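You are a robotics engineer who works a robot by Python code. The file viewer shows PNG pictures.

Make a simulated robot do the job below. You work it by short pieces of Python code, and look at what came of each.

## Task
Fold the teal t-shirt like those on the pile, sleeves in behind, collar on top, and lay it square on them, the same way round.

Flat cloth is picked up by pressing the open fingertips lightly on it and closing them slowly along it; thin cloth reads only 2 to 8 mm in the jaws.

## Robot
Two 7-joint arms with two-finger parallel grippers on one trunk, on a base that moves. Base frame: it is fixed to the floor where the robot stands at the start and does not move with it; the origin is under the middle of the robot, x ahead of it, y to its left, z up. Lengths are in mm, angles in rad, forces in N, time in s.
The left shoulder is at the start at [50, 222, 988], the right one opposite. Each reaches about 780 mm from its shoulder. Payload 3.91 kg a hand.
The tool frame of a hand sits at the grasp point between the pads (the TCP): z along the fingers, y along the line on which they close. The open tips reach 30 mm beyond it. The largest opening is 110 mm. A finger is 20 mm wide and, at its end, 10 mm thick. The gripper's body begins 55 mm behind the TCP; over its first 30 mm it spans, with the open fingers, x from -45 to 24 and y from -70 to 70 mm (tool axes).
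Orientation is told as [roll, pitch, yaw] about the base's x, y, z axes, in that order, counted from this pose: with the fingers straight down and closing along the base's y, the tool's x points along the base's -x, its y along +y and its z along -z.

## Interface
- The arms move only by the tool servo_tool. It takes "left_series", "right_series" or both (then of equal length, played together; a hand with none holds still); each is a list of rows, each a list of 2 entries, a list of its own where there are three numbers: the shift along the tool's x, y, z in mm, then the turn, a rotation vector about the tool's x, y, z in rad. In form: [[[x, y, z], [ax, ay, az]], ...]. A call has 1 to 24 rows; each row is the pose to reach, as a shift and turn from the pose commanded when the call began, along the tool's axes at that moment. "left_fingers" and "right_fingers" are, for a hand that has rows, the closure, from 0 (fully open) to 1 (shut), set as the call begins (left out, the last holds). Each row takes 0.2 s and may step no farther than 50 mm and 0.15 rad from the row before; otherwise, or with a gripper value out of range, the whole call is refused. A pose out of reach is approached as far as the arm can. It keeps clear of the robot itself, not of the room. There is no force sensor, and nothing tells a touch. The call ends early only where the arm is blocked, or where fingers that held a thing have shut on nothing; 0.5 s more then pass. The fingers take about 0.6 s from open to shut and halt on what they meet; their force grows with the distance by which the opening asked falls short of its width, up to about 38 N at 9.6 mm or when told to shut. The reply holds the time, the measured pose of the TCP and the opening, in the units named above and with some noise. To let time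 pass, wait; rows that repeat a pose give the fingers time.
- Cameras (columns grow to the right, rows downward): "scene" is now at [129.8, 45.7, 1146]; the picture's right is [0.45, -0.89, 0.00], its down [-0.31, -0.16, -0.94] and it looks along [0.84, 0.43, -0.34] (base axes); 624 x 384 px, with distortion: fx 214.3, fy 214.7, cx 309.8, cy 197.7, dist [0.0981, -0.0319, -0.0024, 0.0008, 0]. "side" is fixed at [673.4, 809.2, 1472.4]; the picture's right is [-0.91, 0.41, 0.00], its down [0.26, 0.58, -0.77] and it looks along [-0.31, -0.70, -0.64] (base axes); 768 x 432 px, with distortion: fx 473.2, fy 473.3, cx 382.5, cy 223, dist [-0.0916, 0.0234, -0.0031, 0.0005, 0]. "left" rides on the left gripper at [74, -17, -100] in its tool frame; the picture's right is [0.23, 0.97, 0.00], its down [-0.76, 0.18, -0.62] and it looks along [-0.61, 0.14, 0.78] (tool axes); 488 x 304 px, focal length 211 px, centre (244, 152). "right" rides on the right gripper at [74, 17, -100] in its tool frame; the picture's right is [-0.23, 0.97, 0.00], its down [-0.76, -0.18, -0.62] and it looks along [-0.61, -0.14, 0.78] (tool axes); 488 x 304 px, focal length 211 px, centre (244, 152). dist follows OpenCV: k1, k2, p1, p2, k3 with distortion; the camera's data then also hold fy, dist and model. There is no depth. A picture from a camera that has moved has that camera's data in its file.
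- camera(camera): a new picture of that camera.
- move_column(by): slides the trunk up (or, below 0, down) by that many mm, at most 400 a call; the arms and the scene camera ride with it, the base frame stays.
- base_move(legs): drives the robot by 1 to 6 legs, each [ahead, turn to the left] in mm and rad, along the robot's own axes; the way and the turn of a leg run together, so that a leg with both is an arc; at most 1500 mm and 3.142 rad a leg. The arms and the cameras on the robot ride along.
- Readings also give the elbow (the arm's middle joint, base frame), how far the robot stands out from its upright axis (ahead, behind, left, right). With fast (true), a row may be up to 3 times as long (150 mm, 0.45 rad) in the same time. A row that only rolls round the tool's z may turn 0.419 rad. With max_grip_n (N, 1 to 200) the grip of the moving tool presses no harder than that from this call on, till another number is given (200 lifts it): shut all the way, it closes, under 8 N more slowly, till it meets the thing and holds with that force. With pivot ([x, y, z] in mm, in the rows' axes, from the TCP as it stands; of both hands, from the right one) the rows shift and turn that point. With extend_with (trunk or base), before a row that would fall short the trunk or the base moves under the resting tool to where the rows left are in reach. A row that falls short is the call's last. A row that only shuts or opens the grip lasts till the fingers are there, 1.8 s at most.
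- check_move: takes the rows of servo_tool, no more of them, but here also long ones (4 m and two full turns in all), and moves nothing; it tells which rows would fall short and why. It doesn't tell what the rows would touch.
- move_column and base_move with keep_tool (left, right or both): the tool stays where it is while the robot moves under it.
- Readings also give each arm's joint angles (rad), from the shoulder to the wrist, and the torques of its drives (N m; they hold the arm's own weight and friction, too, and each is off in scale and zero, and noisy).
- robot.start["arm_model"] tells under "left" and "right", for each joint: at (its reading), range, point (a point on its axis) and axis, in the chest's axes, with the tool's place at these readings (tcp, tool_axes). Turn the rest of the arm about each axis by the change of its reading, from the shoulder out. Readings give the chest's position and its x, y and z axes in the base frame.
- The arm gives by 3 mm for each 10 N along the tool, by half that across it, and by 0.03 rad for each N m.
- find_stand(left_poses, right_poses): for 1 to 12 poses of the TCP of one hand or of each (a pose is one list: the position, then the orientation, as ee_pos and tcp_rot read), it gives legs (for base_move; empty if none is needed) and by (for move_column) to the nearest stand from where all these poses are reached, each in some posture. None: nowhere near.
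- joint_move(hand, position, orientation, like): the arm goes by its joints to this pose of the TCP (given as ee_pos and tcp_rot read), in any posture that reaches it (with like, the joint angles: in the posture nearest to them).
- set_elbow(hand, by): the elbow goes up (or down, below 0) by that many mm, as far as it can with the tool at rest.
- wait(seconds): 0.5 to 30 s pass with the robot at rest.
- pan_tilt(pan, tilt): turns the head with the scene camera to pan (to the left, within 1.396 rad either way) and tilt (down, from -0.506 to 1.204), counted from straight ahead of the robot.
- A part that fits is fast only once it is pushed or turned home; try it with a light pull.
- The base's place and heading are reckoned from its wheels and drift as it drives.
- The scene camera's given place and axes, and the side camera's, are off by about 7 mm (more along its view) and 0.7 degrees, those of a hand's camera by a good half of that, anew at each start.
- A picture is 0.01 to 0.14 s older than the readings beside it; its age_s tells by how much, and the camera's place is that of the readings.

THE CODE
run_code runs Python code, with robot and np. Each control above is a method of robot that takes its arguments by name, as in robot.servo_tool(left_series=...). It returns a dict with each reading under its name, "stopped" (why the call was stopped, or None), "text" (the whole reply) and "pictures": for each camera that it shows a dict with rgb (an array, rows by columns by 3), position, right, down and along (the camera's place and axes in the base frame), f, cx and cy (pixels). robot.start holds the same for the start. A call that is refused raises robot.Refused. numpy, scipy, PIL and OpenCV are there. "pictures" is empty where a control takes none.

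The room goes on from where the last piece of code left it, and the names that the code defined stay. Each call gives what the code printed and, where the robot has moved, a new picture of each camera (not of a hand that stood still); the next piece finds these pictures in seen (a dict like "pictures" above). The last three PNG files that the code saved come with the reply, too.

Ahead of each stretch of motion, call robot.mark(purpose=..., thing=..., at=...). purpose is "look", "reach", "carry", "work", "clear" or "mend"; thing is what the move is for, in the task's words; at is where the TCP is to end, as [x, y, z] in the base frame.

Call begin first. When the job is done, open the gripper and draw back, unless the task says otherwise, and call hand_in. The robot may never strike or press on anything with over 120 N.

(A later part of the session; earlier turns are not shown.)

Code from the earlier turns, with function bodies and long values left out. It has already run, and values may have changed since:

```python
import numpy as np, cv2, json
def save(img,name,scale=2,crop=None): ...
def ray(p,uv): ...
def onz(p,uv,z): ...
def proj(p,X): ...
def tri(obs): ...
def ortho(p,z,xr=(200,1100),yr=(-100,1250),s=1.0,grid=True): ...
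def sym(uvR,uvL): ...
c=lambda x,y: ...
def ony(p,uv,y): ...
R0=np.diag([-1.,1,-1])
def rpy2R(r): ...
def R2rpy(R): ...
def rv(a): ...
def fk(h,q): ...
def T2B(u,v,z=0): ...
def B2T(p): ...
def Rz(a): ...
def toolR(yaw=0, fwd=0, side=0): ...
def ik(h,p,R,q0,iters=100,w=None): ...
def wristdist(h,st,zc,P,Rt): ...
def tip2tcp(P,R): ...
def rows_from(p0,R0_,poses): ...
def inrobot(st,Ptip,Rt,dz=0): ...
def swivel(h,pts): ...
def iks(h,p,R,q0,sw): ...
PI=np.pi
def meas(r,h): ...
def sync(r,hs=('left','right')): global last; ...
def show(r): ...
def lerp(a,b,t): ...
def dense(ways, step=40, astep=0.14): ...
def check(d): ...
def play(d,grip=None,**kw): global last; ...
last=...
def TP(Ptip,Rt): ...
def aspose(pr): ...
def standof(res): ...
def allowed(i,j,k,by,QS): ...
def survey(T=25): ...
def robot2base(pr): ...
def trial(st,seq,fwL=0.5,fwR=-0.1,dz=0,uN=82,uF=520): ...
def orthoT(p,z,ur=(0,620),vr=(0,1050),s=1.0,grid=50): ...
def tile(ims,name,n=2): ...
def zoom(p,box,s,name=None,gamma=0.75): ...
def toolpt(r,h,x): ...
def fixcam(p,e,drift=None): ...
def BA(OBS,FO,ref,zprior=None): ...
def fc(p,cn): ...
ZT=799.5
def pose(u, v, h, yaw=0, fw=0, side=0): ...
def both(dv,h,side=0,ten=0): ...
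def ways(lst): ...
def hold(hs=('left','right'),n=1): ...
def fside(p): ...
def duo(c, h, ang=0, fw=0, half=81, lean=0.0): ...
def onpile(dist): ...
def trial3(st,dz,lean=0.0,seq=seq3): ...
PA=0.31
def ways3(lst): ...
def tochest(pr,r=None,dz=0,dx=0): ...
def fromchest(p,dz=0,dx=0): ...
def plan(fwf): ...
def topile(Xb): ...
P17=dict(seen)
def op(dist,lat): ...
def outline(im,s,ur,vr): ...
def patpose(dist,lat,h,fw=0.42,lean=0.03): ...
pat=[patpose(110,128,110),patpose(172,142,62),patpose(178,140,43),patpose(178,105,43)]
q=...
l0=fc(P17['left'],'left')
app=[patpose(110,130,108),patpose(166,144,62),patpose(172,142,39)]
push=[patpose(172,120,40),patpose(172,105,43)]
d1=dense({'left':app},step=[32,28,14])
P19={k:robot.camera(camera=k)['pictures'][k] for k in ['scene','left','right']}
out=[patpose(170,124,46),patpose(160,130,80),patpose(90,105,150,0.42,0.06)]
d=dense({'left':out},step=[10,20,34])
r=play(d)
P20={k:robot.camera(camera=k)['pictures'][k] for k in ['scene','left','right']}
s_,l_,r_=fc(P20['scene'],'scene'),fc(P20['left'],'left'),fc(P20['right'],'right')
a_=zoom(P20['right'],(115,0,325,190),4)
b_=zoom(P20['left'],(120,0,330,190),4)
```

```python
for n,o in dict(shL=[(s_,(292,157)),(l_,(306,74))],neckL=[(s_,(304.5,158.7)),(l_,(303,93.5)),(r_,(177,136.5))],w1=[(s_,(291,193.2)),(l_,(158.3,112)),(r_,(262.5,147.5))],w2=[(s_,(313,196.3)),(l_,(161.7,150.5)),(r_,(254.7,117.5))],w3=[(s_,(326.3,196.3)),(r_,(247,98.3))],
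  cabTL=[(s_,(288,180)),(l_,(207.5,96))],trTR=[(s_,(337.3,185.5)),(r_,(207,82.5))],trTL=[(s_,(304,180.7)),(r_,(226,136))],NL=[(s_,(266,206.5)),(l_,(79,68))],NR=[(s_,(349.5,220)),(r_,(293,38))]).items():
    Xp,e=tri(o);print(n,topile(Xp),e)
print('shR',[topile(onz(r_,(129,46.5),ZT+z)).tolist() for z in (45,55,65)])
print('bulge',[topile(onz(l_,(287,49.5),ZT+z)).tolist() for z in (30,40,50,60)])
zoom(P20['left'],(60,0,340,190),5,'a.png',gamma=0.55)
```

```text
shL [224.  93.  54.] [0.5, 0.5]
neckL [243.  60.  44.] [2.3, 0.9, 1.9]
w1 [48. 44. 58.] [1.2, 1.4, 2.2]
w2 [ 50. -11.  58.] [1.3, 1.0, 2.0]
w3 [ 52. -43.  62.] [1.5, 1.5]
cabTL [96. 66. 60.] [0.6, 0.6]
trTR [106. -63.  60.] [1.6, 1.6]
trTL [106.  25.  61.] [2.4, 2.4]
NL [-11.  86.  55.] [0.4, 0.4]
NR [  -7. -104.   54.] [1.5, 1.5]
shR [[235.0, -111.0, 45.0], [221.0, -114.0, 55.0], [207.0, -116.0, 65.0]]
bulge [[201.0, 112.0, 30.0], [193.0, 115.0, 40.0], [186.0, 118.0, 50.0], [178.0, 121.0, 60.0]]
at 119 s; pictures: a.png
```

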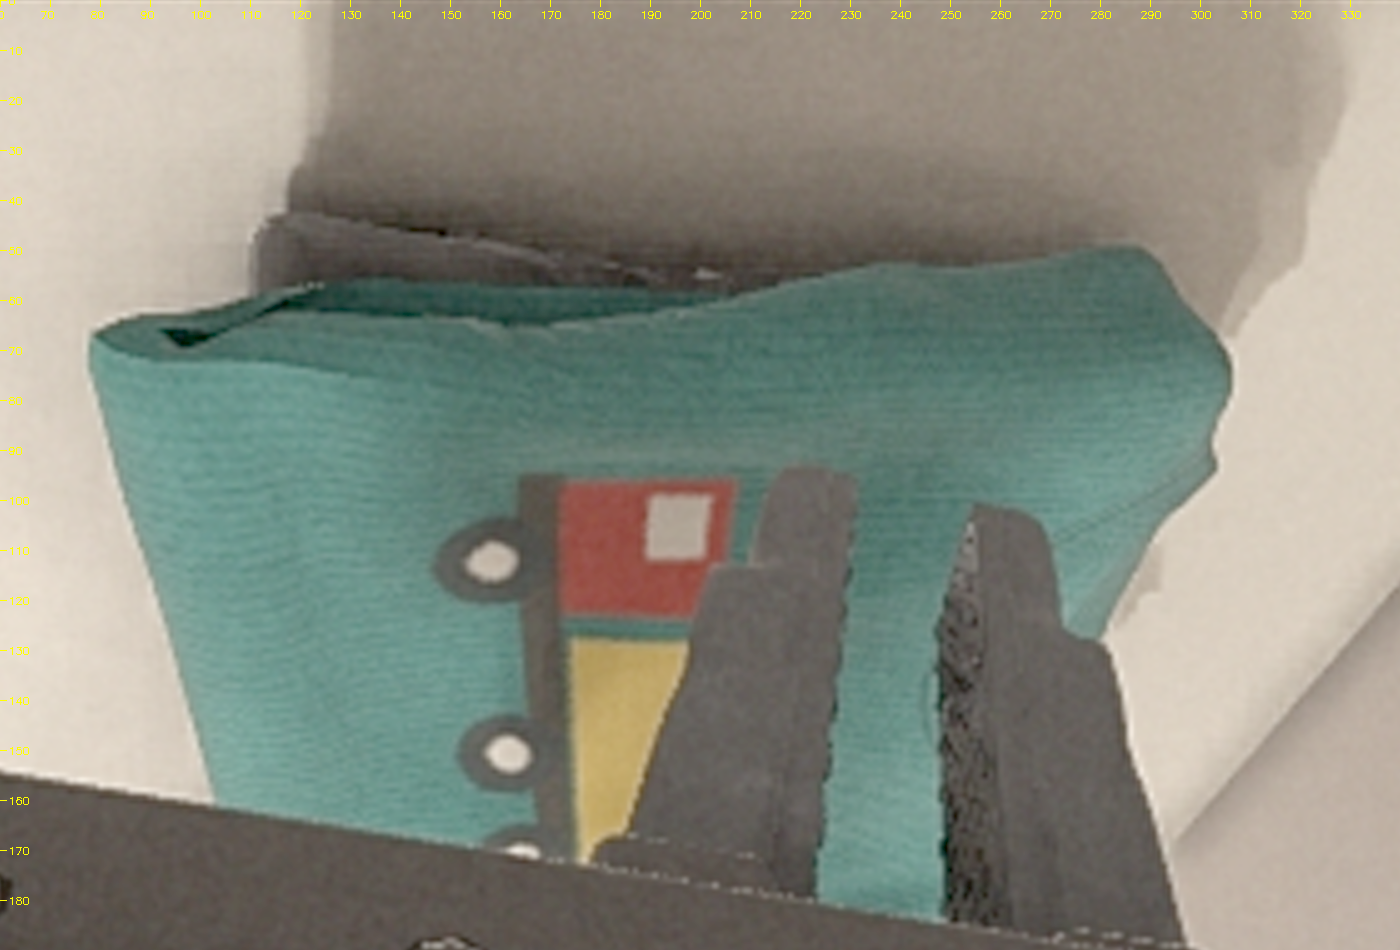

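```python
fL=TP([190,700,ZT+250],Rz(0.5)@rv([0,-0.3,0])@Rz(-PI/2)@R0)
fR=TP([190,400,ZT+230],Rz(0.75)@rv([0,-0.3,0])@Rz(PI/2)@R0)
d=dense({'left':[fL],'right':[fR]},step=36);t=check(d);print(len(d['left']),t)
q=np.array(last['left_joint angles']);ev=[]
for pr in d['left']:
    p,R=tochest(pr);q,e,pts=iks('left',p,R,q,0.0);ev.append(int(B2T(fromchest(pts[3]))[1]))
print(ev)
if 'every row' in t and max(ev)<965:
    robot.mark(purpose='clear',thing='teal t-shirt',at=fL[0].tolist())
    r=play(d,{'left':0,'right':0},max_grip_n=200);show(r)
    P21={k:robot.camera(camera=k)['pictures'][k] for k in ['scene','left','right']}
    zoom(P21['scene'],(250,135,380,240),8,'a.png')
    tile([outline(orthoT(fc(P21[k],k),ZT+54,(130,520),(590,950),1.5),1.5,(130,520),(590,950)) for k in ['scene','right']],'c.png',2)
```

```text
8 every row is in reach
[930, 924, 917, 909, 899, 887, 874, 860]
t 120.8 stopped None base [100.7, 408.4, 0.76] chest [100.1, 404.6, 1066.0] out [530.0, 290.0, 310.0, 580.0]
left tcp [ 444.2  704.1 1078. ] tipT [ 189.4  700.6 1049.3] err [-0.6  0.3 -0.2] [0. 0. 0.] w 109.6 
    q [2.159, 0.161, -1.679, 1.44, 1.862, -1.543, -0.342] elbT [ -92.  847. 1229.] tq [10.75, 2.63, 4.68, -3.14, -0.26, 0.11, -0.01]
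right tcp [ 511.9  409.6 1058.5] tipT [ 189.1  400.1 1029.9] err [-0.9 -0.2  0.3] [ 0. -0.  0.] w 109.9 
    q [1.702, 1.344, -0.93, 2.316, -1.223, 1.888, 2.395] elbT [ 152.  109. 1089.] tq [6.45, -1.2, 3.43, -2.13, -0.36, -0.09, 0.02]
at 121 s; pictures: scene, right, left, side, a.png, c.png
```

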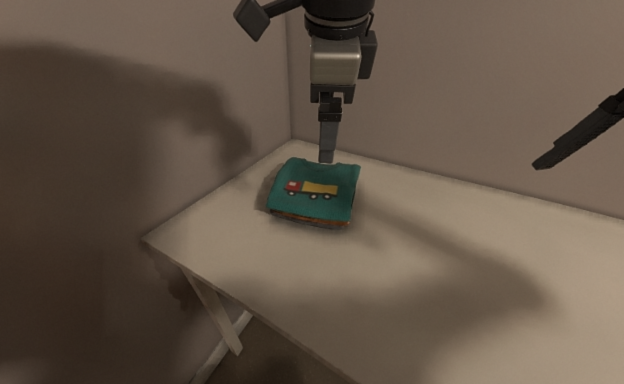

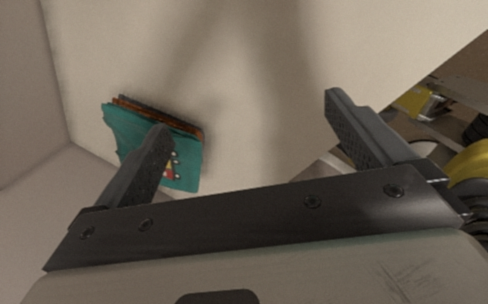

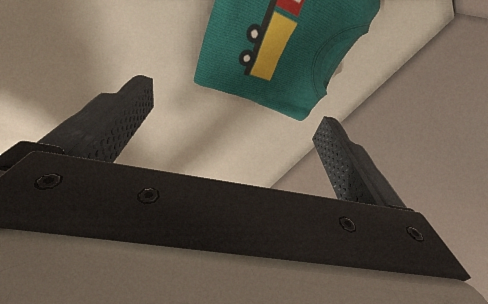

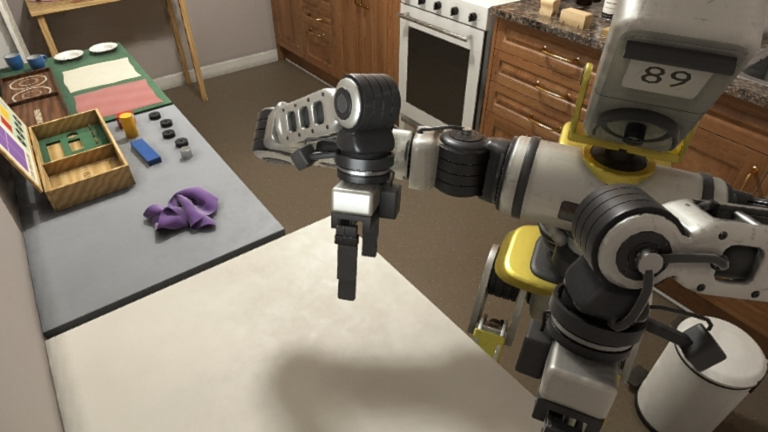

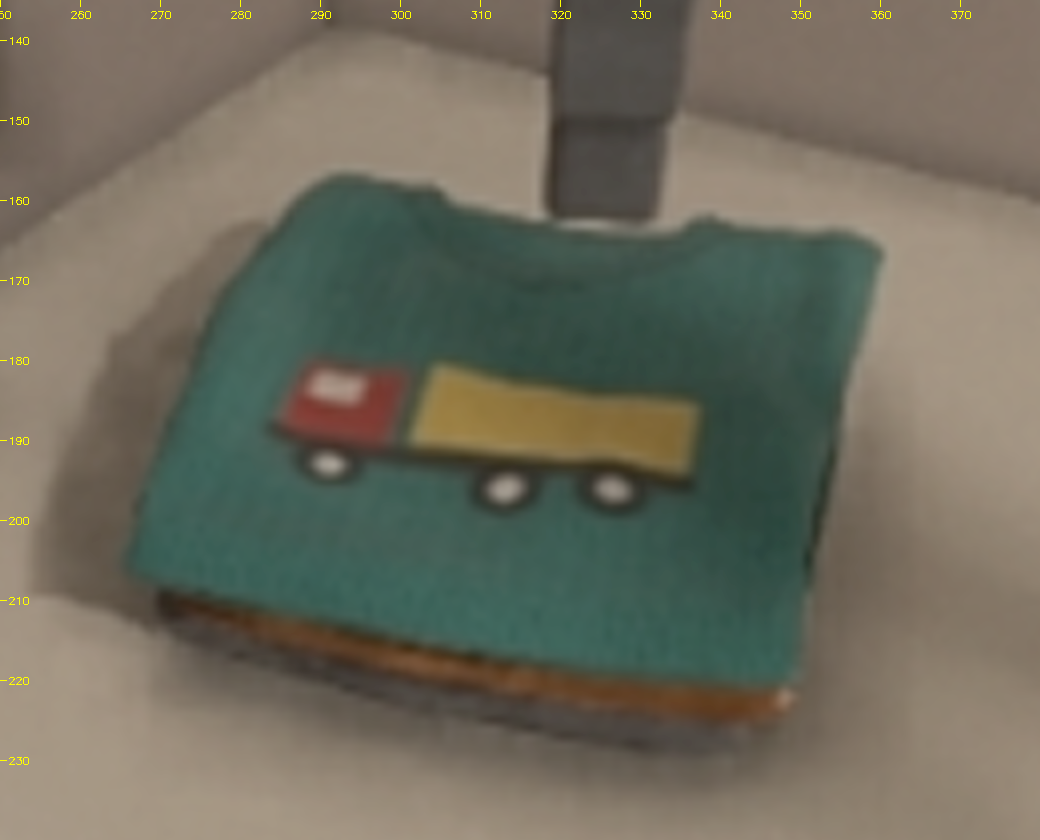

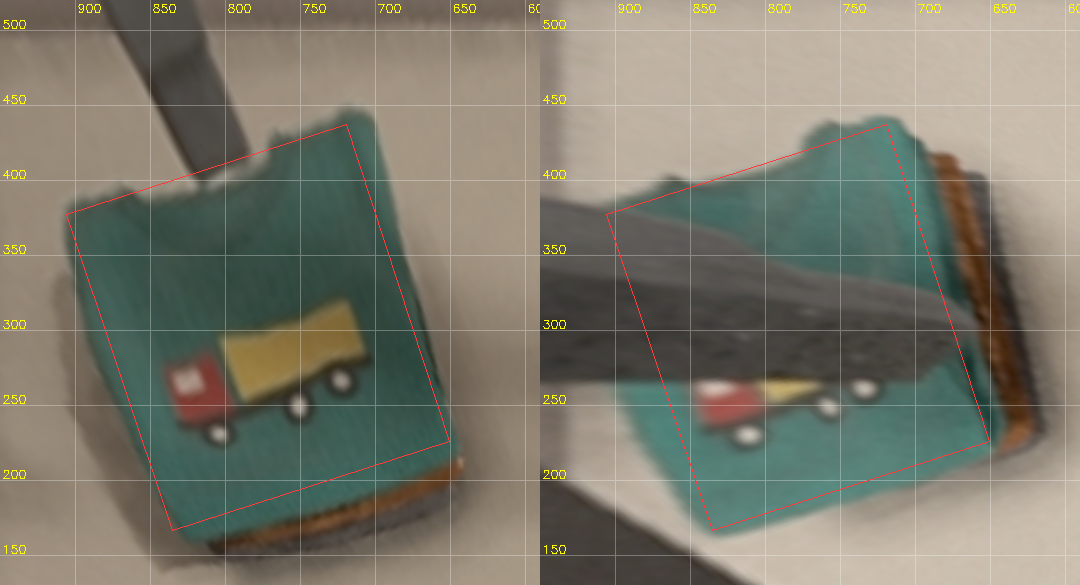

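Request:
hand_in()

```text
Handed in.
```

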